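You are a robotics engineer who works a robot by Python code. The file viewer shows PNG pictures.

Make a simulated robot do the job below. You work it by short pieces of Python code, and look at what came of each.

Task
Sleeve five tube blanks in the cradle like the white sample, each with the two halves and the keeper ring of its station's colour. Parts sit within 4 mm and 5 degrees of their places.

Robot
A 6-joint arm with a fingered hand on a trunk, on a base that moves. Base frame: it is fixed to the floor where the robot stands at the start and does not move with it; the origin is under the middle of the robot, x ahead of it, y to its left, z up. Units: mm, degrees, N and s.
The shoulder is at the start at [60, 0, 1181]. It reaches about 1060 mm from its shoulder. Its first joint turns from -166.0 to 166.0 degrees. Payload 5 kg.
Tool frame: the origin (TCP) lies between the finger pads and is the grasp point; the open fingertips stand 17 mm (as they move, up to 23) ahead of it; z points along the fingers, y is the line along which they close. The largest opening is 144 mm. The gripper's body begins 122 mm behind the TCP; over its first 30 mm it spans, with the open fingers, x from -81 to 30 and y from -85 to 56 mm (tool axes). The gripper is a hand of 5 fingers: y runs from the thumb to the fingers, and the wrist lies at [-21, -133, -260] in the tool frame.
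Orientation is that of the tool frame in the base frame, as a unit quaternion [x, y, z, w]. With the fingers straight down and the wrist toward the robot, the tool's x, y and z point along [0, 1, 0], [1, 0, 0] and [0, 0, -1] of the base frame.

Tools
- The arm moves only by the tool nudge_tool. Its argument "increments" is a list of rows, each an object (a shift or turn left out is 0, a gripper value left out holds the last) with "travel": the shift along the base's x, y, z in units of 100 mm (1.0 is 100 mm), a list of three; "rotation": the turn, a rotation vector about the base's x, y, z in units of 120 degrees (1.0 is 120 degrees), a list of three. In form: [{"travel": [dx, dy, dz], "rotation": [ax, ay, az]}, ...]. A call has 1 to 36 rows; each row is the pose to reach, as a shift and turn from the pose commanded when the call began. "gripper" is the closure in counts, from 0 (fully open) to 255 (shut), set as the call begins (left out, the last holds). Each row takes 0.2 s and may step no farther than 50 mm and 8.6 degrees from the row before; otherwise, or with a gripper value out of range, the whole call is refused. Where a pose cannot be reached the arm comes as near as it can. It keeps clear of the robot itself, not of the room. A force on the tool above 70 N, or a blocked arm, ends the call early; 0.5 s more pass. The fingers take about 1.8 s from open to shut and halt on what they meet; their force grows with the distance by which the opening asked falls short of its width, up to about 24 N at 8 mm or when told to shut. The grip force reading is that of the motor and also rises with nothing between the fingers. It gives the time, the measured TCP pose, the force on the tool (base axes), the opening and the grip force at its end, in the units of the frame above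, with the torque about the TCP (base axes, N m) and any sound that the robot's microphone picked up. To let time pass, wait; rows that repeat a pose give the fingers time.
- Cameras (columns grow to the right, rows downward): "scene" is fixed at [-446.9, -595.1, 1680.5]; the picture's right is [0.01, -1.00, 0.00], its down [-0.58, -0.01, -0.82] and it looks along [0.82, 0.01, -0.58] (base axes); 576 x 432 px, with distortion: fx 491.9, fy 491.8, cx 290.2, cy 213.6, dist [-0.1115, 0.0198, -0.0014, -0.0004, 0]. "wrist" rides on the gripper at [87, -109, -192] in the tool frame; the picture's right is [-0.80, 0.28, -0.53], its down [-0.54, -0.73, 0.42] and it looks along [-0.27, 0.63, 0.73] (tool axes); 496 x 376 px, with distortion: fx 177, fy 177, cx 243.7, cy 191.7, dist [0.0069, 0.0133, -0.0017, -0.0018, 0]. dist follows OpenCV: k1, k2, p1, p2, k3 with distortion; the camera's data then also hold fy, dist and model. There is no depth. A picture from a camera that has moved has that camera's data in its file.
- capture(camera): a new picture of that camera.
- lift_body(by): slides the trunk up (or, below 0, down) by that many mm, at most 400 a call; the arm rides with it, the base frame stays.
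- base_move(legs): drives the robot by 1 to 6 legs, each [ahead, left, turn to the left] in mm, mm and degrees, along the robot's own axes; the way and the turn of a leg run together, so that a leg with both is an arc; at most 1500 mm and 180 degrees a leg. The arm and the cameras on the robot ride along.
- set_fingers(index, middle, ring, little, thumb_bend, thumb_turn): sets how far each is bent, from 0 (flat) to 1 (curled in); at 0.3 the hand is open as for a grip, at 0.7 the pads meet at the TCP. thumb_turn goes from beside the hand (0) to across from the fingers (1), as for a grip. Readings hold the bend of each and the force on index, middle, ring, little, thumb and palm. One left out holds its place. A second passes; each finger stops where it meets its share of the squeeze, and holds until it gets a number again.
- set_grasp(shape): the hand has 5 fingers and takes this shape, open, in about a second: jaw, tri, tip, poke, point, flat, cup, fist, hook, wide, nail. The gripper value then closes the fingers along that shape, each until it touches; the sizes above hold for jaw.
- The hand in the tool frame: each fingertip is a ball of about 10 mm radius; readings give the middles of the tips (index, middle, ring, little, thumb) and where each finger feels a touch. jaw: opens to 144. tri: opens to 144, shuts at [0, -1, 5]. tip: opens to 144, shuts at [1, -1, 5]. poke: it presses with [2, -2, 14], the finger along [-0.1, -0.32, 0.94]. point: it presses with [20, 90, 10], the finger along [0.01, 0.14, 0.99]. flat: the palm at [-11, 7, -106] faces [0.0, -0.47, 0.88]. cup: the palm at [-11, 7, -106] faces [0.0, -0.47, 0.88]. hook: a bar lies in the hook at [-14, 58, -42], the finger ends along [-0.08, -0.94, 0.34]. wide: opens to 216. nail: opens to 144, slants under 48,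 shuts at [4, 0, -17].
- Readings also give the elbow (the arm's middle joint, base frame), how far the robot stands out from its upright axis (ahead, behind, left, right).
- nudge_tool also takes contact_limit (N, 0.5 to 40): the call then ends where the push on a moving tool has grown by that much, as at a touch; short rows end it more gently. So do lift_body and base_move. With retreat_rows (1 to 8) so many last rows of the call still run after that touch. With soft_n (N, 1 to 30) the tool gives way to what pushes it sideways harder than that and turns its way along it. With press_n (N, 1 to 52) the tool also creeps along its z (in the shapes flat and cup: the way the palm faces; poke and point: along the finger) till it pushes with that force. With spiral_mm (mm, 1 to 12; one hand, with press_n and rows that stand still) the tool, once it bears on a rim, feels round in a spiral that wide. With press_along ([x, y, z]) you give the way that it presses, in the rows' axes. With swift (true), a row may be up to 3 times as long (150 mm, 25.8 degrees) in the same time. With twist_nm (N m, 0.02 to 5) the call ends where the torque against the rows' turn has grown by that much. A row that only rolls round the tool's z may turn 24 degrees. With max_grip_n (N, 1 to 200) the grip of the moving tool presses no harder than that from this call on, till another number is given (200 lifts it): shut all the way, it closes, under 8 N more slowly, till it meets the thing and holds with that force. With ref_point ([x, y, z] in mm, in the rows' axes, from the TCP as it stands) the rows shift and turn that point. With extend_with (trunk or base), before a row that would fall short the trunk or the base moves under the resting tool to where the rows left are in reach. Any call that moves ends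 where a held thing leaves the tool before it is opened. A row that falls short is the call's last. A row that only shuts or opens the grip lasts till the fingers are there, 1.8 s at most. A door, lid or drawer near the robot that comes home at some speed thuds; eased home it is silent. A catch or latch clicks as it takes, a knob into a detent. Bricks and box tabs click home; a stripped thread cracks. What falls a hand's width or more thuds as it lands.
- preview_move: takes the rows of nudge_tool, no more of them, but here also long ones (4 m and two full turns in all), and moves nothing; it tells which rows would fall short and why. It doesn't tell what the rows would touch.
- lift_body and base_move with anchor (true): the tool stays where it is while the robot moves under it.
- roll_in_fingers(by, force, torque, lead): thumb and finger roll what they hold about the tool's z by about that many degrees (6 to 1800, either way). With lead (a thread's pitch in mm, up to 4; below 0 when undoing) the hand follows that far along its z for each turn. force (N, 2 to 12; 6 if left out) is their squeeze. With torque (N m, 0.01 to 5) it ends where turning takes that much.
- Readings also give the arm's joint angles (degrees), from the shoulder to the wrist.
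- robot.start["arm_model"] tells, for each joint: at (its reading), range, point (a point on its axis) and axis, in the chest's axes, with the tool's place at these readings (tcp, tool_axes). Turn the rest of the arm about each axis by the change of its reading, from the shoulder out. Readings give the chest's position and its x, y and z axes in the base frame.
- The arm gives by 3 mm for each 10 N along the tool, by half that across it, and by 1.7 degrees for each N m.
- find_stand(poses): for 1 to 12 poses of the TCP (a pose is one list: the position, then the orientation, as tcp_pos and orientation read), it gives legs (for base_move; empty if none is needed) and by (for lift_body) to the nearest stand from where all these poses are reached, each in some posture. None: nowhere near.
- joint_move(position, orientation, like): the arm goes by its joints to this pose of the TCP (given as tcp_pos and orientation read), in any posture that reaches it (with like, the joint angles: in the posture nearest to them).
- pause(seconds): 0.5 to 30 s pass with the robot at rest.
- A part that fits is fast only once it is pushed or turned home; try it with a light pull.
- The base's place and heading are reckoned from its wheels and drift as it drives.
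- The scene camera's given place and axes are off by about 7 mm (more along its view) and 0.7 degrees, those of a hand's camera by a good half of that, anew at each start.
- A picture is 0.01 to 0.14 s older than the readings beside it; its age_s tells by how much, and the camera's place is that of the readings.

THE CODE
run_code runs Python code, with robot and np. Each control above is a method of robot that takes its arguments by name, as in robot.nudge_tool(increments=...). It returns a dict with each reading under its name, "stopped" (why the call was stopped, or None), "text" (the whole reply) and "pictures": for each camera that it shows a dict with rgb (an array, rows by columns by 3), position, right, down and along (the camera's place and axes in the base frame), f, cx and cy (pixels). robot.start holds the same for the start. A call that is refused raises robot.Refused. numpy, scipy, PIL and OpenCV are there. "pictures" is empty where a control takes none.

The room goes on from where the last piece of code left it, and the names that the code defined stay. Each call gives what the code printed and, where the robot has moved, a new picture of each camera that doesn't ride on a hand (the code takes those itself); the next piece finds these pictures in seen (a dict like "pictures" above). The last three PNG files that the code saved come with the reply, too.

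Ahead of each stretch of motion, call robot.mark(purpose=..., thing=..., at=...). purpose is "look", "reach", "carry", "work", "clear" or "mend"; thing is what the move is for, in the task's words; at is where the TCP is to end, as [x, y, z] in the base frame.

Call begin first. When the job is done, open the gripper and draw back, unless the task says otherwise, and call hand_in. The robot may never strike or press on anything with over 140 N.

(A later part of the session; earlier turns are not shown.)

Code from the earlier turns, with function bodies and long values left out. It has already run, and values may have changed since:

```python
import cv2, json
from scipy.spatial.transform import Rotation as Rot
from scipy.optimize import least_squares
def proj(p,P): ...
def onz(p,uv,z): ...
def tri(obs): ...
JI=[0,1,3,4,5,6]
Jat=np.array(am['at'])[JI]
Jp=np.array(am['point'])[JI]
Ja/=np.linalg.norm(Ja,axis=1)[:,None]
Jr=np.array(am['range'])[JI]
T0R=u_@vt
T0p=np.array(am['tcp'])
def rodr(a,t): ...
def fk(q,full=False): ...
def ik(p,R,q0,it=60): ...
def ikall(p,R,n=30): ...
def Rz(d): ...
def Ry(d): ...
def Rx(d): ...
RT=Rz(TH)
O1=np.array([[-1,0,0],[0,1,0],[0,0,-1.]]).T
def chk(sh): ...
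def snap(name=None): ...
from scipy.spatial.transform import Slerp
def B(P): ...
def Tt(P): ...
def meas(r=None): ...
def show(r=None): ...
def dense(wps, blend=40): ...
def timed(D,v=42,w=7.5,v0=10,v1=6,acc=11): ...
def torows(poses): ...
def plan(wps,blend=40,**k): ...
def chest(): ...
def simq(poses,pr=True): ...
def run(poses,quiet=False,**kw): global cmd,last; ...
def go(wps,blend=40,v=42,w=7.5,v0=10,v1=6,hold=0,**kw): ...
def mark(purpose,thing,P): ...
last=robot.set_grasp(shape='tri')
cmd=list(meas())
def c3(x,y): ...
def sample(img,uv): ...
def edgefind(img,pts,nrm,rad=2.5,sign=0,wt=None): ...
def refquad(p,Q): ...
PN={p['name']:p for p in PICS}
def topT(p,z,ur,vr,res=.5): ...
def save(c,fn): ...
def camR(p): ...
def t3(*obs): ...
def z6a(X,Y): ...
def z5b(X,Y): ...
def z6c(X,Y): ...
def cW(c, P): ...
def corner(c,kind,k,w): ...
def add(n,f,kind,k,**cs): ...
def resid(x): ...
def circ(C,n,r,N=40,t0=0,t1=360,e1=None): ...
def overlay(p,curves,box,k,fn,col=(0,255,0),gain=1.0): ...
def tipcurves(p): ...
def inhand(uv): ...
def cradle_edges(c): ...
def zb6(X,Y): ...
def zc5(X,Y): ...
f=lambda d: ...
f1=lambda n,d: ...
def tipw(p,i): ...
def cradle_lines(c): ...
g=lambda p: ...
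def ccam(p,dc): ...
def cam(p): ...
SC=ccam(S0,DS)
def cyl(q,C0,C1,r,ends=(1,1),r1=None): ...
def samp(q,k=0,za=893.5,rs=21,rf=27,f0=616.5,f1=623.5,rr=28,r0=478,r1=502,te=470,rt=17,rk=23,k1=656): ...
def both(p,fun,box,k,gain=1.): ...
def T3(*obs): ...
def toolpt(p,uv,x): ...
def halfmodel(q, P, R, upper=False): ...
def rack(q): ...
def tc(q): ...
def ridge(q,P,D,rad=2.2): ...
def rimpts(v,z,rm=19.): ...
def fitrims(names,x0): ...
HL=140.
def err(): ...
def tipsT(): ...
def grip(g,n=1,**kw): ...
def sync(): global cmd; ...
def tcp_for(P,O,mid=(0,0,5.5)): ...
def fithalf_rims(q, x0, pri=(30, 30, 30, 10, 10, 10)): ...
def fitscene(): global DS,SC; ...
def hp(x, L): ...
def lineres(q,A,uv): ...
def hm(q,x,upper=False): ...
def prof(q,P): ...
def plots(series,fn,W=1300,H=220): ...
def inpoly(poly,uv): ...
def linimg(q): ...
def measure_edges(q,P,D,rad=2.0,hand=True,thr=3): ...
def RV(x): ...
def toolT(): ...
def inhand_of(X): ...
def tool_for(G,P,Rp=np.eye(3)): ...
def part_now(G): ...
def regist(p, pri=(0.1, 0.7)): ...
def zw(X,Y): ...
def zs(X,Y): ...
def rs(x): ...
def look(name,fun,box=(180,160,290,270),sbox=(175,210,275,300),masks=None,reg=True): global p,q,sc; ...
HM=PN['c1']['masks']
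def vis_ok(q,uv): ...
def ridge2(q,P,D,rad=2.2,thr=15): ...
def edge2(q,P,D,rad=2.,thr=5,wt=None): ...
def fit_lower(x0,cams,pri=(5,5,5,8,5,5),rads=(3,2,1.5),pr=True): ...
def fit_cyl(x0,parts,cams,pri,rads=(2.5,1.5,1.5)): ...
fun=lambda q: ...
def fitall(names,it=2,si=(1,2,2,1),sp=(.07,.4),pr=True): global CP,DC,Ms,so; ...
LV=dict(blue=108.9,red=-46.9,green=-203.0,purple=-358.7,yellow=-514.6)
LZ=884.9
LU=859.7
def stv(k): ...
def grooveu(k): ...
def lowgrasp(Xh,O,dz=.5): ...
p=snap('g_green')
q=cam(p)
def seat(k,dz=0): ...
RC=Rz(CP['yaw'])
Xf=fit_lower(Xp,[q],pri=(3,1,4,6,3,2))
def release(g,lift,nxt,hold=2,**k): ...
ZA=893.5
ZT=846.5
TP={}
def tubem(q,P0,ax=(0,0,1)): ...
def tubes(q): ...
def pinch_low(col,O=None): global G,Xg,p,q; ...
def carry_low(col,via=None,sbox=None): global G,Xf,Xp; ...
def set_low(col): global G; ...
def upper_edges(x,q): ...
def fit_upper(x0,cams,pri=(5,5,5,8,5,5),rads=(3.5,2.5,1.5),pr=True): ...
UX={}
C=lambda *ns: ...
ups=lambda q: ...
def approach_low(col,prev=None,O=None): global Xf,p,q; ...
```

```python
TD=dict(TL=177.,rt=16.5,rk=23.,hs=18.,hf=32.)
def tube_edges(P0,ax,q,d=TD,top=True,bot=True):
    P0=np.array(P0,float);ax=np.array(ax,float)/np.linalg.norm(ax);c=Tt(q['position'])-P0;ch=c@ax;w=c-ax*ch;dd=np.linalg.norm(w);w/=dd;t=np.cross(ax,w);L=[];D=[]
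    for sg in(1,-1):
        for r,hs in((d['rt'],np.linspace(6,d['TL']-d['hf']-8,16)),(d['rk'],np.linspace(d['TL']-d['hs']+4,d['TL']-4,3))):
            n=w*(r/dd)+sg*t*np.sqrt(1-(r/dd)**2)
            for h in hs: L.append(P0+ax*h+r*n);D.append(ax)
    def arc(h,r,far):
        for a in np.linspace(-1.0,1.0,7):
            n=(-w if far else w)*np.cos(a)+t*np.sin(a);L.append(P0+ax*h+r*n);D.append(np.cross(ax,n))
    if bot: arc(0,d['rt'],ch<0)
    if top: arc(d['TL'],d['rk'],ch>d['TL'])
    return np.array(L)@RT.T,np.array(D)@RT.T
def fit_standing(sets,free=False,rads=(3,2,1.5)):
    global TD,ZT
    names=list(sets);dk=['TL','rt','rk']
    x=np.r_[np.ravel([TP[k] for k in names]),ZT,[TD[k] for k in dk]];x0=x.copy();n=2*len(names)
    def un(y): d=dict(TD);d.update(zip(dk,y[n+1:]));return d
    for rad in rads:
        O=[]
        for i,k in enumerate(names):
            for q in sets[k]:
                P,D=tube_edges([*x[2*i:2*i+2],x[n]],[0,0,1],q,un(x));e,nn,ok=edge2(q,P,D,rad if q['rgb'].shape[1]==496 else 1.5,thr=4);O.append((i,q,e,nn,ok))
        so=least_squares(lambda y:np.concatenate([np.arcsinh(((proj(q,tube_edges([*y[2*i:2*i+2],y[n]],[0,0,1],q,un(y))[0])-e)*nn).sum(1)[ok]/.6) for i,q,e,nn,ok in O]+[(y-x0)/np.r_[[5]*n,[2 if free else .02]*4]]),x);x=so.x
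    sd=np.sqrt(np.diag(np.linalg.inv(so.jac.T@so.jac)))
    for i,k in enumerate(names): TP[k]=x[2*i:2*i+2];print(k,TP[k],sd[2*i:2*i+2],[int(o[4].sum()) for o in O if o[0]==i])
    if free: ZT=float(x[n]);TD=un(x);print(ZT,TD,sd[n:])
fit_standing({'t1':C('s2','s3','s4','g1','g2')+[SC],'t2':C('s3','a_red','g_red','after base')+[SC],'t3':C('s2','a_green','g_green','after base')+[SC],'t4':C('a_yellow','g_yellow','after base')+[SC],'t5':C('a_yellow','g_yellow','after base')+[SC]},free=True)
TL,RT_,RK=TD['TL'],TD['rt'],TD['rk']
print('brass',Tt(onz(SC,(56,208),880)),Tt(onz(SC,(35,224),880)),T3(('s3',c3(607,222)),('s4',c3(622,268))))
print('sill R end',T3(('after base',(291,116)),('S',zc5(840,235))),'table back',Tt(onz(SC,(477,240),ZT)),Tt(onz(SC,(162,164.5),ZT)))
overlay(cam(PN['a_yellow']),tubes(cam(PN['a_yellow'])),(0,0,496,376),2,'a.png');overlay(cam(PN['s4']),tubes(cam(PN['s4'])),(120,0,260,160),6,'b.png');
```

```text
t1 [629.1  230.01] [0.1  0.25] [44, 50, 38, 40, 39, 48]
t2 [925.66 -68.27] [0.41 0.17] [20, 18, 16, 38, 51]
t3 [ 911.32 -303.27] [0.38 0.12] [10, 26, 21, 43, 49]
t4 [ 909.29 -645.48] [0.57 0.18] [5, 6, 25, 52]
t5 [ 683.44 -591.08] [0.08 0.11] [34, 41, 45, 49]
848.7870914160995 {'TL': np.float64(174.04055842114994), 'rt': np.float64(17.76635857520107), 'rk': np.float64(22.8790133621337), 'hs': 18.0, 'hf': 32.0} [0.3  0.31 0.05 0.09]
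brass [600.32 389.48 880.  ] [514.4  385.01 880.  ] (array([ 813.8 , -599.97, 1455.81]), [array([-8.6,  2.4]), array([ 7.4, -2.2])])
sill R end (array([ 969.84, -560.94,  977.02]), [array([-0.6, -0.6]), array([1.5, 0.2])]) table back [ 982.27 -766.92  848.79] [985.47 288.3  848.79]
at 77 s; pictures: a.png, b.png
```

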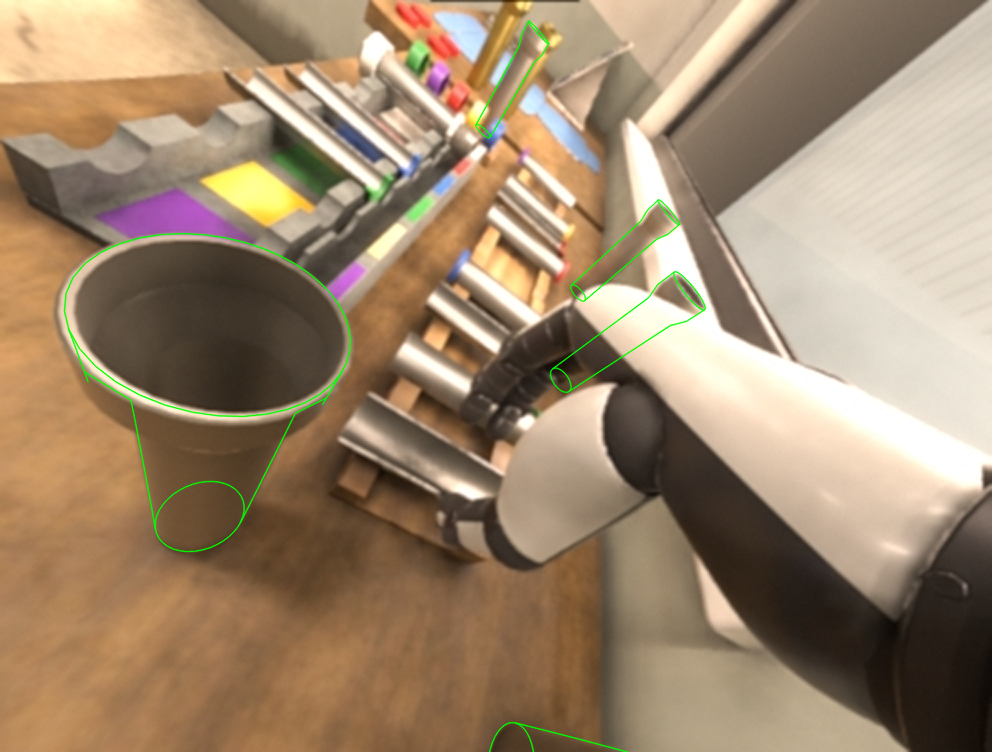

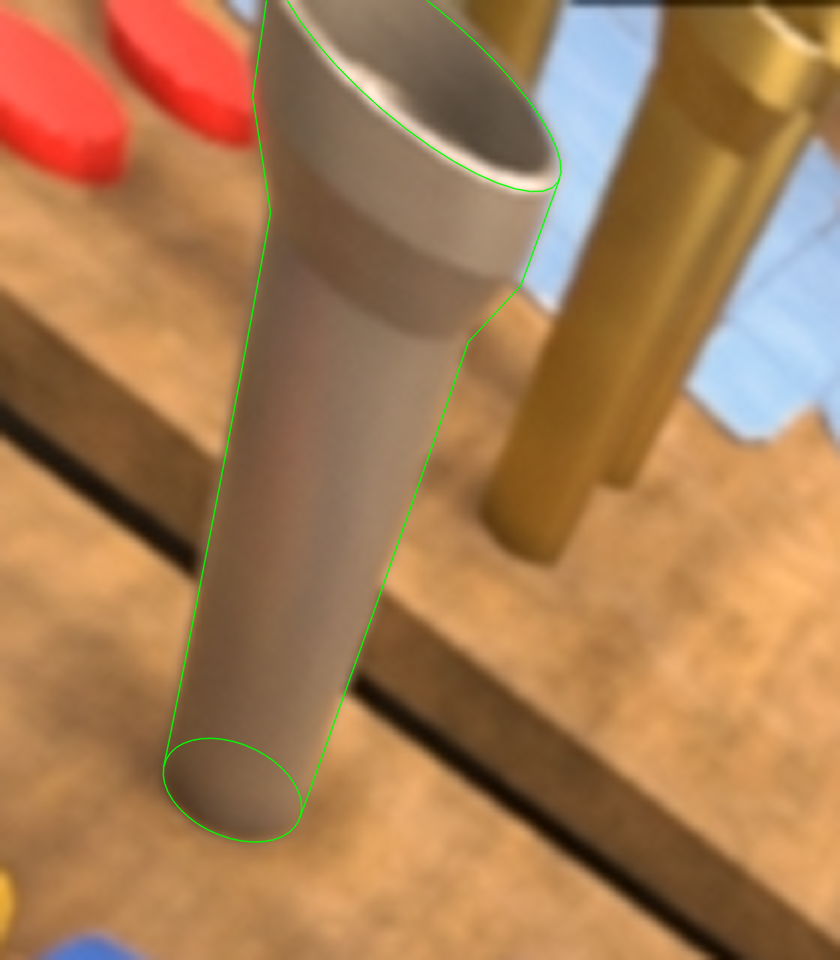

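```python
def side(q,k,ur,elev_from=None,res=.12,hw=34,za=None):
    # picture on the plane through station k's axis that faces the camera
    za=za or ZA
    c=Tt(q['position'])-[0,stv(k),za];c[0]=0;c/=np.linalg.norm(c);t=np.array([0,c[2],-c[1]])
    us=np.arange(ur[0],ur[1],res);ts=np.arange(hw,-hw,-res)
    T_,U=np.meshgrid(ts,us,indexing='ij')
    P=(np.c_[U.ravel(),np.full(U.size,stv(k)),np.full(U.size,za)]+T_.ravel()[:,None]*t)@RT.T
    uv=proj(q,P).astype(np.float32)
    im=cv2.remap(q['rgb'],uv[:,0].reshape(U.shape),uv[:,1].reshape(U.shape),cv2.INTER_CUBIC)
    for u in range(int(ur[0]//5+1)*5,int(ur[1]),5):
        x=int((u-ur[0])/res);cv2.putText(im,str(u),(x-11,12),0,.36,(0,255,255),1)
        for tt in range(-30,31,5): cv2.circle(im,(x,int((hw-tt)/res)),1,(0,255,255),-1)
    for tt in range(-30,31,10): cv2.putText(im,str(tt),(0,int((hw-tt)/res)+4),0,.36,(0,255,255),1)
    cv2.putText(im,'cam u %.0f'%Tt(q['position'])[0],(30,im.shape[0]-6),0,.45,(255,255,0),1)
    return im
save(np.concatenate([side(cam(PN[n]),0,(465,520)) for n in('f_red','e_red','c1')],1),'a.png')
save(np.concatenate([side(cam(PN[n]),0,(610,668)) for n in('s3','s2','a_red')],1),'b.png')
```

```text
at 77 s; pictures: a.png, b.png
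```

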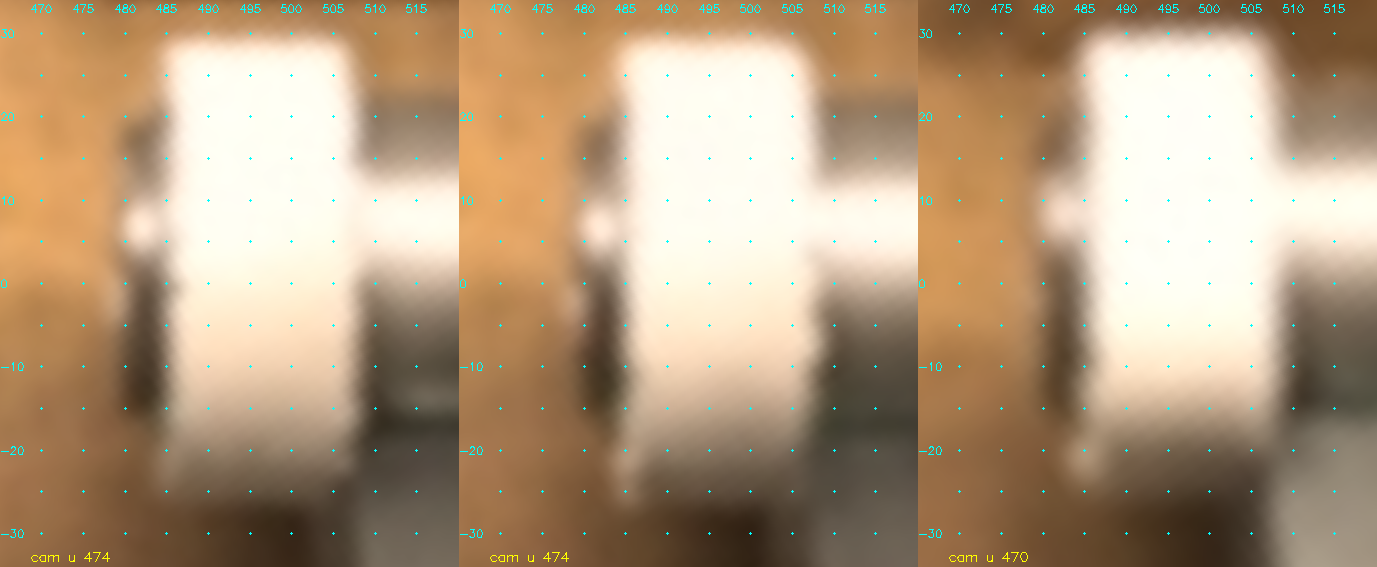

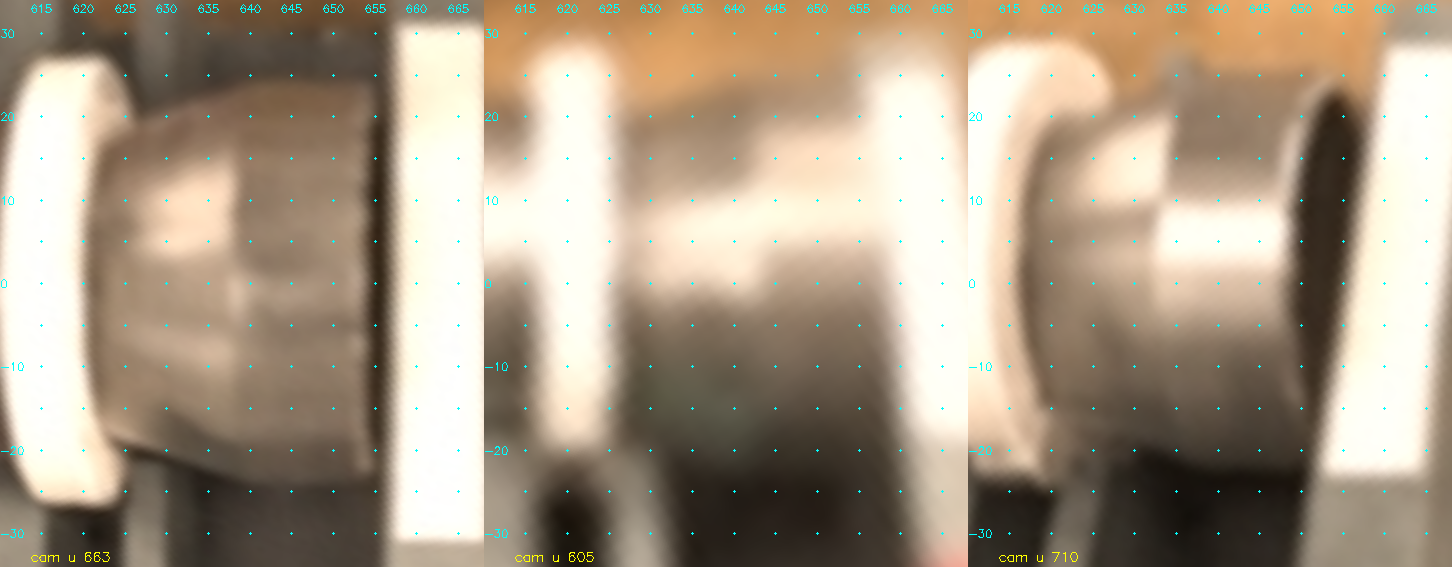

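```python
TD.update(TL=175.,rt=17.4,rk=23.2,hs=15.,hf=29.);TL,RT_,RK=175.,17.4,23.2;ZT=848.4
def tubem(q,P0,ax=(0,0,1)):
    P0=np.array(P0,float);ax=np.array(ax,float);A=lambda h:B(P0+ax*h)
    return cyl(q,A(0),A(TL-29),RT_,(1,0))+cyl(q,A(TL-29),A(TL-15),RT_,(0,0),RK)+cyl(q,A(TL-15),A(TL),RK,(0,1))
def tubes(q): return sum([tubem(q,[*TP[k],ZT]) for k in TP],[])
def sbox(P,lo,hi):
    d=np.maximum(np.array(lo)-P,P-np.array(hi));return np.linalg.norm(np.maximum(d,0),axis=-1)+np.minimum(d.max(-1),0)
def scyl(P,a,b,r):
    a=np.array(a,float);b=np.array(b,float);L=np.linalg.norm(b-a);ax=(b-a)/L;h=(P-a)@ax;rad=np.linalg.norm(P-a-h[:,None]*ax,axis=1)
    d=np.c_[rad-r,np.maximum(-h,h-L)];return np.linalg.norm(np.maximum(d,0),axis=1)+np.minimum(d.max(1),0)
ST={k:1 for k in range(1,6)};ST[0]=4   # 1 lower, 2 tube, 3 upper, 4 ring
RU={'green':491.,'purple':531.,'red':571.,'yellow':611.,'blue':651.};RVv=116.;RZ=881.
def env():
    E={'table':lambda P:sbox(P,[430,-770,800],[985,290,ZT]),'sill':lambda P:sbox(P,[960,-565,945],[1100,1300,980]),'wall':lambda P:sbox(P,[1000,-2000,0],[1200,2000,2500]),
     'ltable':lambda P:sbox(P,[380,300,820],[1000,1300,885]),'brass':lambda P:sbox(P,[480,365,880],[700,560,1070]),
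     'backwall':lambda P:sbox(P,[657,-479,ZT],[669.5,2,900]),'saddleF':lambda P:sbox(P,[505,-479,ZT],[523.5,2,888.4]),'saddleR':lambda P:sbox(P,[597,-479,ZT],[629.5,2,888.4]),'floor':lambda P:sbox(P,[505,-479,ZT],[669,2,858.5]),
     'railF':lambda P:sbox(P,[733,-555,ZT],[753,222,871]),'railR':lambda P:sbox(P,[828,-555,ZT],[848,222,871]),'ringrack':lambda P:sbox(P,[476,84,ZT],[668,148,867]),
     'plate':lambda P:sbox(P@RT.T,[-150,-455,900],[172,-208,1033]),'shoulder':lambda P:scyl(P,[213.6,-268.4,1000],[213.6,-268.4,1270],95)}
    for k,s_ in ST.items():
        v=stv(k)
        if s_>=3: E['sleeve%d'%k]=lambda P,v=v:np.minimum(scyl(P,[480,v,ZA+.5],[623,v,ZA+.5],21),scyl(P,[616,v,ZA],[623,v,ZA],26.5))
        else: E['low%d'%k]=lambda P,v=v:np.minimum(sbox(P,[482,v-21,873],[623,v+21,ZA]),sbox(P,[616,v-26,873],[623,v+26,ZA]))
        if s_>=2: E['tube%d'%k]=lambda P,v=v:np.minimum(scyl(P,[479.5,v,ZA],[655,v,ZA],17.5),scyl(P,[633,v,ZA],[655,v,ZA],23.3))
        if s_>=4: E['ring%d'%k]=lambda P,v=v:scyl(P,[484.5,v,ZA],[505,v,ZA],27.6)
    for k,t in TP.items(): E[k]=lambda P,t=t:np.minimum(scyl(P,[*t,ZT],[*t,ZT+TL],17.5),scyl(P,[*t,ZT+150],[*t,ZT+TL],23.3))
    for k,x in UX.items(): E['U'+k]=lambda P,x=x:np.minimum(scyl(P,Tt(hp(x,[0,0,0])[0]),Tt(hp(x,[-HL,0,0])[0]),21),scyl(P,Tt(hp(x,[0,0,0])[0]),Tt(hp(x,[-7,0,0])[0]),26.5))
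    for k,u in RU.items(): E['R'+k]=lambda P,u=u:scyl(P,[u-10.5,RVv,RZ],[u+10.5,RVv,RZ],27.6)
    return E
def chain(pts,step=8):
    out=[]
    for a,b in zip(pts[:-1],pts[1:]):
        a=np.array(a,float);b=np.array(b,float);n=max(2,int(np.linalg.norm((b-a)[:3])/step)+1);out+=list(np.linspace(a,b,n))
    return out
def handsph(yt,tip=False):
    S={}
    f=np.clip((82-yt)/50,0,1)
    S['index']=chain([(12,yt-1,7,9),(14,yt+4+13*f,-11,10),(17,yt+3+25*f,-42,11),(22,48,-92,13)])
    S['middle']=chain([(-12,yt-1,7,9),(-12,yt+8+13.5*f,-8.5,10),(-10,yt+10+22*f,-38,11),(-6,48,-88,13)]) if not tip else chain([(-14,48,-88,13),(-16,24,-40,11),(-16,0,-60,10)])
    S['curled']=chain([(-36,45,-88,13),(-40,24,-45,11),(-37,0,-64,10)])+chain([(-62,42,-95,13),(-62,24,-55,11),(-58,0,-72,10)])
    S['thumb']=chain([(0,-yt-1,8,10.5),(0,-yt-9*f,-24,12),(2,-yt-13*f+12*(1-f),-58,15),(5,-40,-100,27)])
    S['palm']=chain([(8,30,-110,24),(5,-45,-160,28)])+chain([(-56,30,-112,24),(-52,-45,-160,28)])+chain([(-24,30,-112,24),(-21,-60,-165,36),(-21,-100,-215,42),(-21,-133,-260,55)],15)
    S['camera']=chain([(91,-118,-203,22),(40,-120,-235,12)])
    return {k:np.array(v) for k,v in S.items()}
def clear(poses,yt,held=None,ign=(),thr=15,tip=False,Q=None):
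    E={k:f for k,f in env().items() if k not in ign};S=handsph(yt,tip)
    if held is not None: S['held']=held
    res={}
    for i,(p_,R_) in enumerate(poses):
        p_=Tt(p_);R_=RT.T@R_
        W={k:(v[:,:3]@R_.T+p_,v[:,3]) for k,v in S.items()}
        if Q is not None:
            c,C_=chest();pts=(fk(Q[i],True)[2]@C_.T+c)@RT;ch=np.array(chain([np.r_[pts[2],70],np.r_[pts[3],60],np.r_[pts[4],55]],30));W['forearm']=(ch[:,:3],ch[:,3])
        for k,(P,r) in W.items():
            for e,f in E.items():
                d=(f(P)-r).min()
                if d<thr and d<res.get((k,e),(1e9,))[0]: res[k,e]=(round(float(d),1),i)
    return res
def check(ps,yt,**k):
    ok,Q=simq(ps);print('  ',clear(ps,yt,Q=Q,**k));return ok,Q
ZTI=7.;HG=93.
def tubeO(az,beta): return Rz(az)@Ry(-(90-beta))@O1
def tubegrasp(k,az,beta):
    O=tubeO(az,beta);return np.array([*TP[k],ZT+HG])-O@np.array([0,.3,ZTI]),O
c,C_=chest()
for k,beta,azs in(('t1',12,(-15,0,15,30)),('t2',21,(-10,0,15)),('t3',21,(-20,-10,0,10)),('t4',12,(-60,-45,-30,-15)),('t5',12,(-45,-30,-15,0))):
    for az in azs:
        P,O=tubegrasp(k,az,beta);pp=C_.T@(B(P)-c);q0=np.array([-np.degrees(np.arctan2(pp[1],pp[0]-60)),50,100,-20,-60,-45]);qq,ok=ik(pp,C_.T@RT@O,q0)
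        print(k,az,ok,qq.round(),clear([(B(P),RT@O)],40,ign=(k,),thr=25,Q=[qq]))
```

```text
t1 -15 True [-50.  47. 114.  78. -82. -75.] {}
t1 0 True [-43.  43. 125.  55. -83. -65.] {}
t1 15 True [-33.  42. 130.  29. -86. -58.] {}
t1 30 True [-21.  42. 130.   1. -87. -54.] {('camera', 'saddleF'): (-3.0, 0), ('camera', 'floor'): (19.4, 0), ('camera', 'sleeve0'): (10.9, 0), ('camera', 'tube0'): (14.4, 0), ('camera', 'ring0'): (4.3, 0)}
t2 -10 True [ 10.  42. 115.  -3. -60. -53.] {('middle', 'sill'): (14.4, 0), ('camera', 'backwall'): (11.4, 0)}
t2 0 True [ 16.  43. 113. -21. -62. -45.] {('middle', 'sill'): (21.0, 0), ('thumb', 'sill'): (23.1, 0), ('camera', 'backwall'): (20.0, 0)}
t2 15 True [ 23.  46. 106. -45. -69. -32.] {('thumb', 'sill'): (12.6, 0)}
t3 -20 True [ 34.  39. 121. -16. -66. -47.] {('middle', 'sill'): (22.4, 0), ('camera', 'backwall'): (9.7, 0)}
t3 -10 True [ 40.  41. 117. -34. -69. -40.] {('camera', 'backwall'): (9.7, 0)}
t3 0 True [ 44.  44. 111. -49. -73. -32.] {('camera', 'backwall'): (12.3, 0)}
t3 10 True [ 47.  47. 103. -61. -79. -23.] {('camera', 'Ugreen'): (24.9, 0)}
t4 -60 True [ 50.  51. 105.  13. -66. -63.] {('index', 'sill'): (12.9, 0), ('middle', 'sill'): (5.2, 0), ('palm', 't5'): (18.7, 0), ('camera', 'backwall'): (16.9, 0), ('camera', 'railF'): (23.8, 0), ('forearm', 't5'): (24.6, 0)}
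t4 -45 True [ 58.  51. 104. -13. -69. -50.] {('middle', 'sill'): (19.1, 0), ('palm', 't5'): (-39.8, 0), ('camera', 't5'): (-13.2, 0), ('forearm', 't5'): (-18.3, 0)}
t4 -30 True [ 66.  54.  96. -37. -74. -37.] {('palm', 't5'): (-30.7, 0), ('camera', 't5'): (13.0, 0), ('forearm', 't5'): (-2.4, 0)}
t4 -15 True [ 70.  60.  83. -55. -83. -22.] {('palm', 't5'): (24.1, 0)}
t5 -45 True [ 74.  40. 139. -15. -95. -53.] {}
t5 -30 True [ 84.  42. 130. -41. -93. -48.] {}
t5 -15 True [ 88.  45. 119. -61. -96. -38.] {}
t5 0 True [  89.   51.  105.  -73. -105.  -26.] {}
at 77 s; pictures: none, as the robot has not moved
```

```python
def plan_release(shift,lift,nxt,hold=2,**k):
    sync();P_,R_=toolT();P1=P_+shift
    pre=[(B(P_+np.array(shift)*(i+1)/hold),cmd[1].copy()) for i in range(hold)]
    W=[(B(P1),cmd[1]),(B(P1+[0,0,lift]),cmd[1],22)]+[(B(w[0]),RT@w[1])+tuple(w[2:]) for w in nxt]
    return pre+timed(dense(W),v0=5,**k)
def slerpR(A,Bm,t): return A@Rot.from_rotvec(Rot.from_matrix(A.T@Bm).as_rotvec()*t).as_matrix()
Pg,Og=tubegrasp('t1',5,12);Ppre=Pg-Og[:,2]*55
P_,R_=toolT()
ps=plan_release([0,-2,0],60,[([550,60,1010],slerpR(R_,Og,.5),90),(Pg-Og[:,2]*100+[0,-15,30],slerpR(R_,Og,.95),40),(Ppre,Og)])
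check(ps,34);
```

```text
rows 19 ok False min [ -51.   -7.  132. -105.  -87.  -64.] max [ 24.  39. 147.  56. -26.  59.] maxstep [ 9.  8.  5. 33. 13. 28.]
   {('index', 'low1'): (3.1, 1), ('index', 'sleeve0'): (2.1, 0), ('index', 'tube0'): (5.8, 0), ('middle', 'low1'): (3.4, 1), ('middle', 'sleeve0'): (-3.3, 0), ('middle', 'tube0'): (0.4, 0), ('thumb', 'floor'): (13.6, 0), ('thumb', 'low1'): (2.0, 0), ('thumb', 'low2'): (8.8, 1)}
at 77 s; pictures: none, as the robot has not moved
```

```python
def q_now(): return np.array(last['joint angles'])[JI]
def ikT(P,O,q0):
    c,C_=chest();qq,ok=ik(C_.T@(B(P)-c),C_.T@RT@O,q0,100);assert ok,('ik',P,qq);return qq
def fkB(qq):
    c,C_=chest();p_,R_=fk(qq);return c+C_@p_,C_@R_
def seedfor(P,kind):
    c,C_=chest();pp=C_.T@(B(P)-c);a=-np.degrees(np.arctan2(pp[1],pp[0]-60))
    return np.array({'tube':[a,45,110,-20,-65,-45],'O1':[a+10,36,112,-115,-62,55],'O2a':[a-15,32,120,140,-55,-20],'O2b':[a-15,32,120,-66,60,125]}[kind],float)
def jpath(qa,qb,ta,tb,via=None,n=60):
    # cubic Hermite in joint space, optional bulge
    s_=np.linspace(0,1,n)[:,None]
    Q=(2*s_**3-3*s_**2+1)*qa+(s_**3-2*s_**2+s_)*ta+(-2*s_**3+3*s_**2)*qb+(s_**3-s_**2)*tb
    if via is not None: Q=Q+16*s_**2*(1-s_)**2*np.array(via,float)
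    return Q
def timedQ(D,Q,v=42,w=7.8,jw=10,v0=5,v1=6,acc=11):
    ds=np.array([max(np.linalg.norm(b[0]-a[0]),np.degrees((a[1].inv()*b[1]).magnitude())*v/w,np.abs(qb-qa).max()*v/jw) for a,b,qa,qb in zip(D[:-1],D[1:],Q[:-1],Q[1:])])+1e-9
    S=np.r_[0,np.cumsum(ds)];Ltot=S[-1];ss=np.linspace(0,Ltot,400)
    vel=np.minimum(v,np.minimum(np.sqrt(v0**2*.4+2*acc*ss),np.sqrt(v1**2*.4+2*acc*.7*(Ltot-ss))))
    t=np.r_[0,np.cumsum(np.diff(ss)/(.5*(vel[1:]+vel[:-1])))]
    n=max(1,int(np.ceil(t[-1])));sk=np.interp(np.arange(1,n+1)*t[-1]/n,t,ss)
    PP=np.array([d[0] for d in D]);sl=Slerp(S,Rot.concatenate([d[1] for d in D]))
    return [(np.array([np.interp(x,S,PP[:,j]) for j in range(3)]),sl(min(x,Ltot)).as_matrix()) for x in sk]
def swing(P0,O0,out,P1,O1_,inn,kind,k0=150,k1=150,via=None,**k):
    # straight out of (P0,O0) by 'out', joint-space swing, straight in by 'inn' to (P1,O1_)
    P0=np.array(P0,float);P1=np.array(P1,float);out=np.array(out,float);inn=np.array(inn,float)
    qa=[ikT(P0,O0,q_now())]
    for t in np.linspace(0,1,8)[1:]: qa.append(ikT(P0+out*t,O0,qa[-1]))
    qb=[ikT(P1,O1_,seedfor(P1,kind))]
    for t in np.linspace(0,1,8)[1:]: qb.append(ikT(P1-inn*t,O1_,qb[-1]))
    qb=qb[::-1]
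    ta=(qa[-1]-qa[-2])/(np.linalg.norm(out)/7)*k0;tb=(qb[1]-qb[0])/(np.linalg.norm(inn)/7)*k1
    Q=np.r_[qa[:-1],jpath(qa[-1],qb[0],ta,tb,via),qb[1:]]
    D=[(lambda a:(a[0],Rot.from_matrix(a[1])))(fkB(x)) for x in Q]
    D[0]=(B(P0),Rot.from_matrix(RT@O0));D[-1]=(B(P1),Rot.from_matrix(RT@O1_))
    return timedQ(D,Q,**k)
def opening(shift,hold=2):
    sync();P_,R_=toolT();return [(B(P_+np.array(shift)*(i+1)/hold),cmd[1].copy()) for i in range(hold)],P_+shift,R_
def trace(ps): print(np.array([Tt(x[0]) for x in ps]).round().astype(int).tolist())
pre,P_,R_=opening([0,-2,0])
ps=pre+swing(P_,R_,[0,0,35],Ppre,Og,Og[:,2]*15,'tube',k0=200,k1=150)
check(ps,34);trace(ps)
```

```text
rows 26 ok True min [ -50.   13.  132. -104.  -87.  -62.] max [ 24.  39. 136.  57. -56.  57.] maxstep [ 5.  3.  1. 10.  2.  8.]
   {('index', 'low1'): (3.1, 1), ('index', 'sleeve0'): (2.1, 0), ('index', 'tube0'): (5.8, 0), ('middle', 'low1'): (3.4, 1), ('middle', 'sleeve0'): (-3.3, 0), ('middle', 'tube0'): (0.4, 0), ('thumb', 'floor'): (13.6, 0), ('thumb', 'low1'): (2.0, 0), ('thumb', 'low2'): (8.8, 1)}
[[560, -118, 893], [560, -119, 893], [560, -119, 902], [560, -119, 920], [561, -104, 942], [563, -68, 956], [564, -29, 968], [565, 10, 979], [565, 49, 990], [564, 89, 1002], [564, 128, 1013], [564, 163, 1023], [564, 194, 1030], [564, 219, 1034], [564, 240, 1036], [563, 256, 1034], [563, 266, 1029], [562, 271, 1021], [560, 271, 1011], [557, 266, 999], [553, 256, 987], [549, 244, 976], [547, 233, 967], [549, 225, 960], [562, 224, 956], [569, 224, 954]]
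at 77 s; pictures: none, as the robot has not moved
```

```python
def cpath(P0,O0,out,P1,O1_,inn,k0=150,k1=150,bulge=(0,0,0),rs=(0.,1.),n=60,rb=(0,0,0),**k):
    # Cartesian Hermite swing with smooth rotation; timed with the joint speeds
    P0=np.array(P0,float);P1=np.array(P1,float);out=np.array(out,float);inn=np.array(inn,float)
    nrm=lambda v:v/max(np.linalg.norm(v),1e-9)
    L=[(P0+out*t,O0) for t in np.linspace(0,1,6)[:-1]] if np.linalg.norm(out)>.5 else []
    s_=np.linspace(0,1,n);H=jpath(P0+out,P1-inn,nrm(out)*k0,nrm(inn)*k1,bulge,n)
    for s1,Pm in zip(s_,H):
        t=np.clip((s1-rs[0])/(rs[1]-rs[0]),0,1);t=.5*t+.5*(3*t*t-2*t**3);L.append((Pm,RV(np.array(rb)*16*s1**2*(1-s1)**2)@slerpR(O0,O1_,t)))
    if np.linalg.norm(inn)>.5: L+=[(P1-inn*(1-t),O1_) for t in np.linspace(0,1,6)[1:]]
    c,C_=chest();Q=[];qq=q_now()
    for Pm,Om in L: qq,ok=ik(C_.T@(B(Pm)-c),C_.T@RT@Om,qq);Q.append(qq)
    return timedQ([(B(a),Rot.from_matrix(RT@b)) for a,b in L],Q,**k)
ps=pre+swing(P_,R_,[0,0,35],Ppre,Og,Og[:,2]*10,'tube',k0=170,k1=60,via=[5,0,0,0,0,0])
check(ps,34);trace(ps)
```

```text
rows 25 ok True min [ -49.   13.  132. -104.  -87.  -62.] max [ 24.  39. 135.  56. -56.  56.] maxstep [ 5.  3.  1. 10.  2.  7.]
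   {('index', 'low1'): (3.1, 1), ('index', 'sleeve0'): (2.1, 0), ('index', 'tube0'): (5.8, 0), ('middle', 'low1'): (3.4, 1), ('middle', 'sleeve0'): (-3.3, 0), ('middle', 'tube0'): (0.4, 0), ('thumb', 'floor'): (13.6, 0), ('thumb', 'low1'): (2.0, 0), ('thumb', 'low2'): (8.8, 1), ('index', 't1'): (-2.8, 14), ('middle', 't1'): (6.3, 16), ('thumb', 't1'): (-9.8, 17)}
[[560, -118, 893], [560, -119, 893], [560, -119, 901], [560, -119, 920], [563, -106, 941], [570, -71, 955], [577, -33, 966], [585, 5, 978], [592, 43, 989], [600, 80, 1000], [607, 113, 1010], [613, 143, 1017], [618, 169, 1022], [621, 191, 1025], [623, 209, 1024], [623, 224, 1021], [620, 234, 1015], [614, 240, 1006], [606, 242, 996], [594, 240, 985], [581, 236, 974], [570, 230, 966], [561, 226, 960], [562, 224, 956], [569, 224, 954]]
at 77 s; pictures: none, as the robot has not moved
```

```python
def fkN(Q):
    N=len(Q);R=np.tile(np.eye(3),(N,1,1));t=np.zeros((N,3));pts=[]
    for i in range(6):
        pts.append(R@Jp[i]+t)
        Ri=Rot.from_rotvec(np.radians(Q[:,i]-Jat[i])[:,None]*Ja[i]).as_matrix();ti=Jp[i]-Ri@Jp[i]
        t=np.einsum('nij,nj->ni',R,ti)+t;R=R@Ri
    c,C_=chest();M=RT.T@C_;o=RT.T@c
    return (R@T0p+t)@M.T+o,M@(R@T0R),np.array(pts)@M.T+o
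def optswing(qa,qb,ta,tb,yt,held=None,ign=(),need=22,tip=False,x0=None,n=26,extra=None):
    E=list(f for k,f in env().items() if k not in ign);S=handsph(yt,tip);SS=np.concatenate([v[::2] for v in S.values()]+[v[-1:] for v in S.values()]+([held] if held is not None else []))
    s_=np.linspace(0,1,n)[:,None]
    def QQ(x,s_=s_):
        Q=(2*s_**3-3*s_**2+1)*qa+(s_**3-2*s_**2+s_)*ta*x[0]+(-2*s_**3+3*s_**2)*qb+(s_**3-s_**2)*tb*x[1]
        b=16*s_**2*(1-s_)**2
        return Q+b*x[2:8]+b*(2*s_-1)*2*x[8:14]
    def cl(P,R,pts):
        W=np.einsum('nij,kj->nki',R,SS[:,:3])+P[:,None];fa=np.stack([pts[3],.5*(pts[3]+pts[4]),pts[4]],1)
        W=np.concatenate([W,fa],1);r=np.r_[SS[:,3],60,58,55];Wf=W.reshape(-1,3)
        return np.min([f(Wf) for f in E],0).reshape(len(P),-1)-r
    c0=cl(*fkN(np.array([qa,qb])))
    req=np.minimum(need,np.minimum(c0[0]+s_*170,c0[1]+(1-s_)*170))
    def rs(x):
        Q=QQ(x);P,R,pts=fkN(Q);d=cl(P,R,pts)
        dR=np.degrees(Rot.from_matrix(R[1:]@R[:-1].transpose(0,2,1)).as_rotvec())
        r=[np.diff(P,axis=0).ravel()/10,dR.ravel()*.25,np.diff(Q,axis=0).ravel()*.2,np.diff(P,2,axis=0).ravel()/3,np.maximum(0,req-d).max(1)*2,
           np.maximum(0,Q-(Jr[:,1]-4)).ravel()*3,np.maximum(0,Jr[:,0]+4-Q).ravel()*3,np.maximum(0,25-np.abs(Q[:,4]))*.7,(x[:2]-150)/80]
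        if extra: r.append(extra(P,R,Q))
        return np.concatenate(r)
    so=least_squares(rs,np.r_[150,150,np.zeros(12)] if x0 is None else x0,bounds=([60,60]+[-120]*12,[500,500]+[120]*12),x_scale=np.r_[30,30,[3]*12],diff_step=None,max_nfev=40)
    return QQ(so.x,np.linspace(0,1,80)[:,None])
def swing(P0,O0,out,P1,O1_,inn,kind,yt,held=None,ign=(),need=22,tip=False,x0=None,extra=None,**k):
    P0=np.array(P0,float);P1=np.array(P1,float);out=np.array(out,float);inn=np.array(inn,float)
    qa=[ikT(P0,O0,q_now())]
    for t in np.linspace(0,1,8)[1:]: qa.append(ikT(P0+out*t,O0,qa[-1]))
    qb=[ikT(P1,O1_,seedfor(P1,kind))]
    for t in np.linspace(0,1,8)[1:]: qb.append(ikT(P1-inn*t,O1_,qb[-1]))
    qb=qb[::-1]
    ta=(qa[-1]-qa[-2])/(np.linalg.norm(out)/7);tb=(qb[1]-qb[0])/(np.linalg.norm(inn)/7)
    Q=np.r_[qa[:-1],optswing(qa[-1],qb[0],ta,tb,yt,held,ign,need,tip,x0,extra=extra),qb[1:]]
    D=[(lambda a:(a[0],Rot.from_matrix(a[1])))(fkB(x)) for x in Q]
    D[0]=(B(P0),Rot.from_matrix(RT@O0));D[-1]=(B(P1),Rot.from_matrix(RT@O1_))
    return timedQ(D,Q,**k)
import time;t0=time.time()
ps=pre+swing(P_,R_,[0,0,30],Ppre,Og,Og[:,2]*10,'tube',34)
print(time.time()-t0);check(ps,34,thr=20);trace(ps)
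```

```text
6.57957649230957
rows 24 ok True min [ -49.   13.  132. -104.  -87.  -62.] max [ 24.  39. 143.  56. -56.  55.] maxstep [ 6.  3.  2. 10.  2.  7.]
   {('index', 'saddleF'): (15.5, 1), ('index', 'low1'): (3.1, 1), ('index', 'sleeve0'): (2.1, 0), ('index', 'tube0'): (5.8, 0), ('middle', 'saddleR'): (16.0, 1), ('middle', 'low1'): (3.4, 1), ('middle', 'sleeve0'): (-3.3, 0), ('middle', 'tube0'): (0.4, 0), ('thumb', 'floor'): (13.6, 0), ('thumb', 'low1'): (2.0, 0), ('thumb', 'low2'): (8.8, 1)}
[[560, -118, 893], [560, -119, 893], [560, -119, 902], [560, -119, 920], [566, -104, 942], [573, -71, 954], [579, -37, 962], [583, -5, 968], [586, 25, 971], [588, 53, 973], [589, 79, 973], [589, 102, 971], [588, 123, 967], [586, 142, 963], [584, 158, 958], [581, 172, 954], [577, 184, 951], [572, 194, 949], [566, 203, 950], [560, 211, 951], [556, 216, 954], [554, 221, 956], [562, 224, 956], [569, 224, 954]]
at 77 s; pictures: none, as the robot has not moved
```

```python
mark('reach','tube blank',Pg)
run(ps,gripper=177)
def see_tube(k,name):
    global p,q
    p=snap(name);PN[name]=p;q=cam(p);old=TP[k].copy()
    overlay(q,tubes(q)+tipcurves(q),(60,40,400,376),3,'a.png',gain=1.2)
    x=np.array(old)
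    for rad in(3,2,1.5):
        P,D=tube_edges([*x,ZT],[0,0,1],q);e,nn,ok=edge2(q,P,D,rad,thr=4)
        so=least_squares(lambda y:np.r_[np.arcsinh(((proj(q,tube_edges([*y,ZT],[0,0,1],q)[0])-e)*nn).sum(1)[ok]/.6),(y-old)/.7],x);x=so.x
    print('tube',k,old,'->',x,ok.sum());return x
xt=see_tube('t1','a_t1')
```

```text
t 82.9 stop None tcpT [566.94 224.24 954.4 ] cmdT [568.71 224.43 954.29] rot err [-0.15  0.3  -0.26] F [-0.28 -0.12  0.6 ] M [ 0.01 -0.01  0.  ] w 43.5 g 0.0 ff [0.0, 0.0, 0.0, 0.0, 0.1, 0.0] q [-47.6  39.  131.8  54.6 -85.8 -62.2] chest z 1179.9
    ["joints allow a turn about the tool's z of: [290.0, -50.0]"]
tube t1 [629.1  230.01] -> [629.32 229.48] 22
at 83 s; pictures: scene, a.png
```

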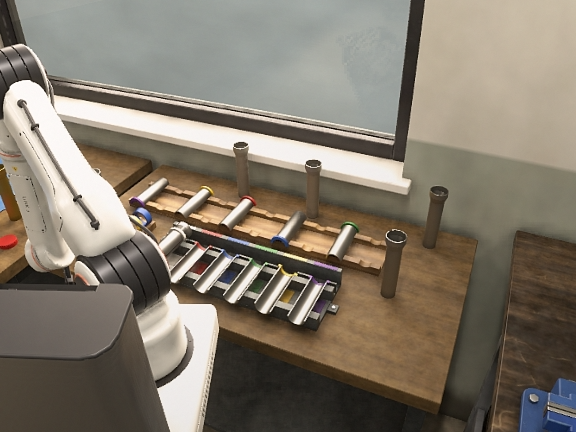

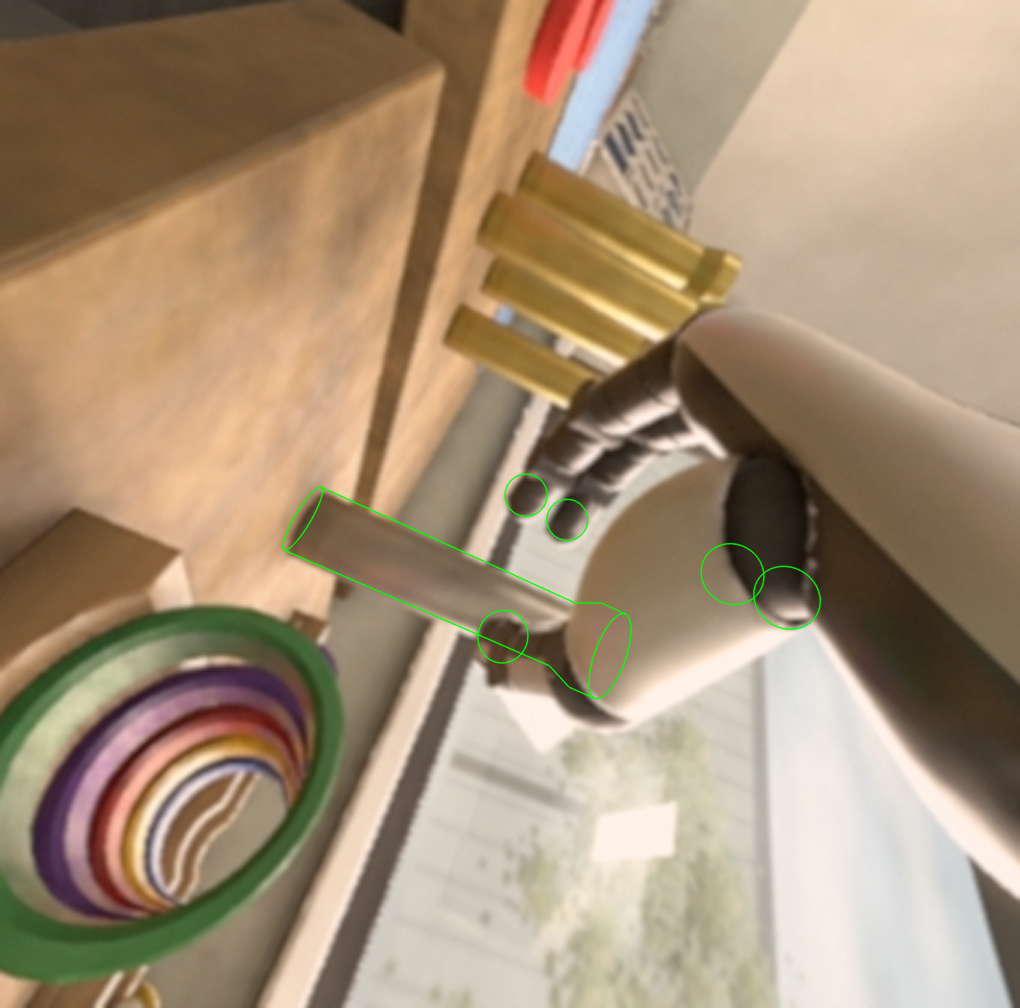

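```python
def take_tube(k,az,beta,xt):
    global p,q,GT
    TP[k]=xt;Pg,Og=tubegrasp(k,az,beta);sync()
    go([(Pg,Og)],v=22,gripper=160)
    grip(255,max_grip_n=7);print(last['fingertips'])
    P_,R_=toolT();GT=(R_.T@(np.array([*xt,ZT])-P_),R_.T@np.array([0,0,1.]));print('GT',GT)
    p=snap('g_'+k);PN['g_'+k]=p;q=cam(p)
    overlay(q,tubem(q,[*xt,ZT])+tipcurves(q),(130,150,300,320),6,'b.png',gain=1.2)
take_tube('t1',5,12,xt)
```

```text
t 84.9 stop None tcpT [622.47 229.54 943.  ] cmdT [622.53 228.59 942.86] rot err [-0.03 -0.26  0.31] F [-0.18 -0.08  0.3 ] M [0.02 0.01 0.05] w 51.7 g 0.0 ff [0.0, 0.0, 0.0, 0.1, 0.0, 0.0] q [-39.7  42.7 127.   45.4 -84.2 -62.2] chest z 1179.9
    ["joints allow a turn about the tool's z of: [290.0, -50.0]"]
t 86.4 stop None tcpT [622.43 229.63 942.9 ] cmdT [622.53 228.59 942.86] rot err [-0.03 -0.26  0.31] F [-0.34 -0.47 -0.2 ] M [-0.03 -0.    0.  ] w 31.3 g 7.0 ff [3.1, 2.9, 0.0, 0.0, 5.6, 0.1] q [-39.7  42.7 127.   45.5 -84.2 -62.2] chest z 1179.8
    ['mean force: [0.02, 0.51, -0.07]', 'touch: [[11.7, 16.9, 7.1], [-12.3, 17.4, 3.5], -, -, [-0.8, -19.4, 5.3]]', "joints allow a turn about the tool's z of: [290.0, -50.0]"]
[[12.2, 25.3, 4.9], [-12.4, 25.5, 6.4], [-35.4, -10.1, -84.2], [-51.1, -10.2, -92.6], [-0.2, -28.1, 3.8]]
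GT (array([91.13, -0.7 , 25.94]), array([-0.98, -0.  , -0.2 ]))
at 86 s; pictures: scene, b.png
```

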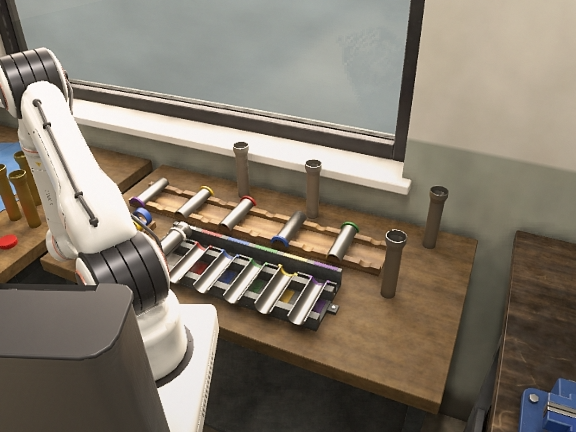

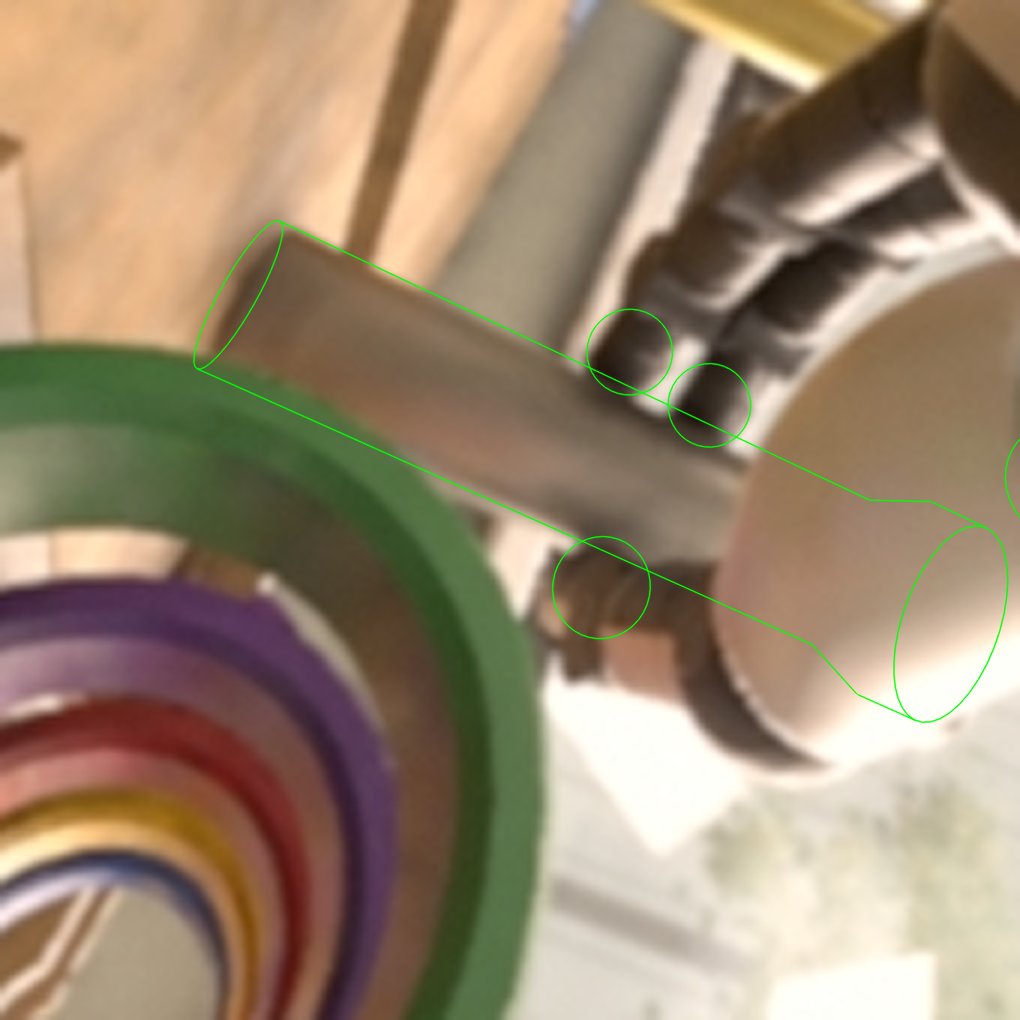

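```python
def tube_target(k,dh,roll=5,du=0):
    ax=RC@np.array([1.,0,0]);beta=np.degrees(np.arcsin(-GT[1][2]));O=RC@Rx(roll)@Ry(beta)@O1
    a=O@GT[1];v=np.cross(a,ax);O=Rot.from_rotvec(v/max(np.linalg.norm(v),1e-9)*np.arcsin(np.linalg.norm(v))).as_matrix()@O
    P0=np.array([grooveu(k)-619.8+479.6+du,stv(k)+.17,ZA+dh]);return P0-O@GT[0],O
def tubesph(): return np.array([np.r_[GT[0]+GT[1]*h,r] for h,r in[(6,18),(20,18),(40,18),(60,18),(90,18),(120,18),(145,20),(160,25),(167,25)]])
def tube_now():
    P_,R_=toolT();return P_+R_@GT[0],R_@GT[1]
def plan_tube(k,st,out=(0,0,25)):
    TP.pop(k,None);sync();P_,R_=toolT();Pt,Ot=tube_target(st,33)
    ps=swing(P_,R_,out,Pt,Ot,[0,0,-12],'O1',26,held=tubesph(),need=25,w=7)
    check(ps,26,held=tubesph(),thr=20);trace(ps);return ps
ps=plan_tube('t1',2)
```

```text
rows 22 ok True min [ -40.   17.  122. -115.  -83.  -64.] max [ 35.  41. 140.  45. -76.  75.] maxstep [ 6.  3.  3. 10.  2.  9.]
   {('held', 'table'): (-3.7, 0), ('held', 'backwall'): (3.6, 21), ('held', 'low2'): (11.8, 21), ('thumb', 'low2'): (19.7, 21), ('held', 'saddleR'): (14.3, 21)}
[[622, 230, 951], [622, 230, 970], [627, 222, 984], [633, 210, 993], [638, 196, 999], [641, 181, 1004], [642, 164, 1008], [642, 145, 1011], [641, 125, 1014], [638, 103, 1015], [635, 80, 1015], [631, 53, 1014], [626, 24, 1010], [619, -8, 1004], [612, -43, 997], [604, -79, 988], [595, -115, 979], [587, -148, 970], [581, -174, 962], [575, -193, 953], [574, -198, 941], [574, -198, 933]]
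at 86 s; pictures: none, as the robot has not moved
```

```python
def htube_fit(cams,pri=(3,1.2,2,2.5,1.5),rads=(3,2,1.5)):
    # held tube: shift of the point at the grip (3) and turn of the axis (pitch, yaw)
    P0,ax=tube_now();Pm=P0+ax*HG
    def un(y): a=RV([0,y[3],y[4]])@ax;return Pm+y[:3]-a*HG,a
    x=np.zeros(5)
    for rad in rads:
        O=[]
        for q in cams:
            P,D=tube_edges(*un(x),q);e,nn,ok=edge2(q,P,D,rad if q['rgb'].shape[1]==496 else 1.5,thr=4);O.append((q,e,nn,ok))
        so=least_squares(lambda y:np.concatenate([np.arcsinh(((proj(q,tube_edges(*un(y),q)[0])-e)*nn).sum(1)[ok]/.6) for q,e,nn,ok in O]+[y/np.array(pri)]),x);x=so.x
    print('tube delta',x,'sd',np.sqrt(np.diag(np.linalg.inv(so.jac.T@so.jac))),[int(o[3].sum()) for o in O],'->',*un(x));return un(x)
mark('carry','tube blank',tube_target(2,0)[0])
run(ps,max_grip_n=14);ST[2]=1
look('e_t1',lambda q:tubem(q,*tube_now()),box=(140,130,300,290),sbox=(170,200,280,300),masks=HM)
TF=htube_fit([q])
```

```text
t 91.8 stop None tcpT [ 576.08 -200.48  933.3 ] cmdT [ 573.74 -198.3   933.39] rot err [ 0.15  0.24 -0.13] F [-0.34 -0.47 -3.4 ] M [ 0.   -0.01  0.02] w 28.8 g 14.5 ff [5.7, 5.4, 0.0, 0.0, 11.3, 0.1] q [  34.8   24.   121.6 -114.8  -75.9   73.3] chest z 1180.9
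    ['touch: [[10.9, 17.1, 6.9], [-11.4, 16.8, 5.8], -, -, [-0.9, -19.9, 5.8]]', "joints allow a turn about the tool's z of: [70.0, -140.0]"]
regist e_t1 89 [ 0.02 -0.08 -0.01 -0.37 -0.17 -1.21] shiftT [-0.55 -0.81  0.82]
tube delta [ 1.05 -0.4  -1.17 -1.88  0.17] sd [0.53 0.91 1.34 1.59 1.07] [21] -> [ 482.64 -200.9   922.57] [ 1.   -0.    0.03]
at 92 s; pictures: scene, a.png, b.png
```

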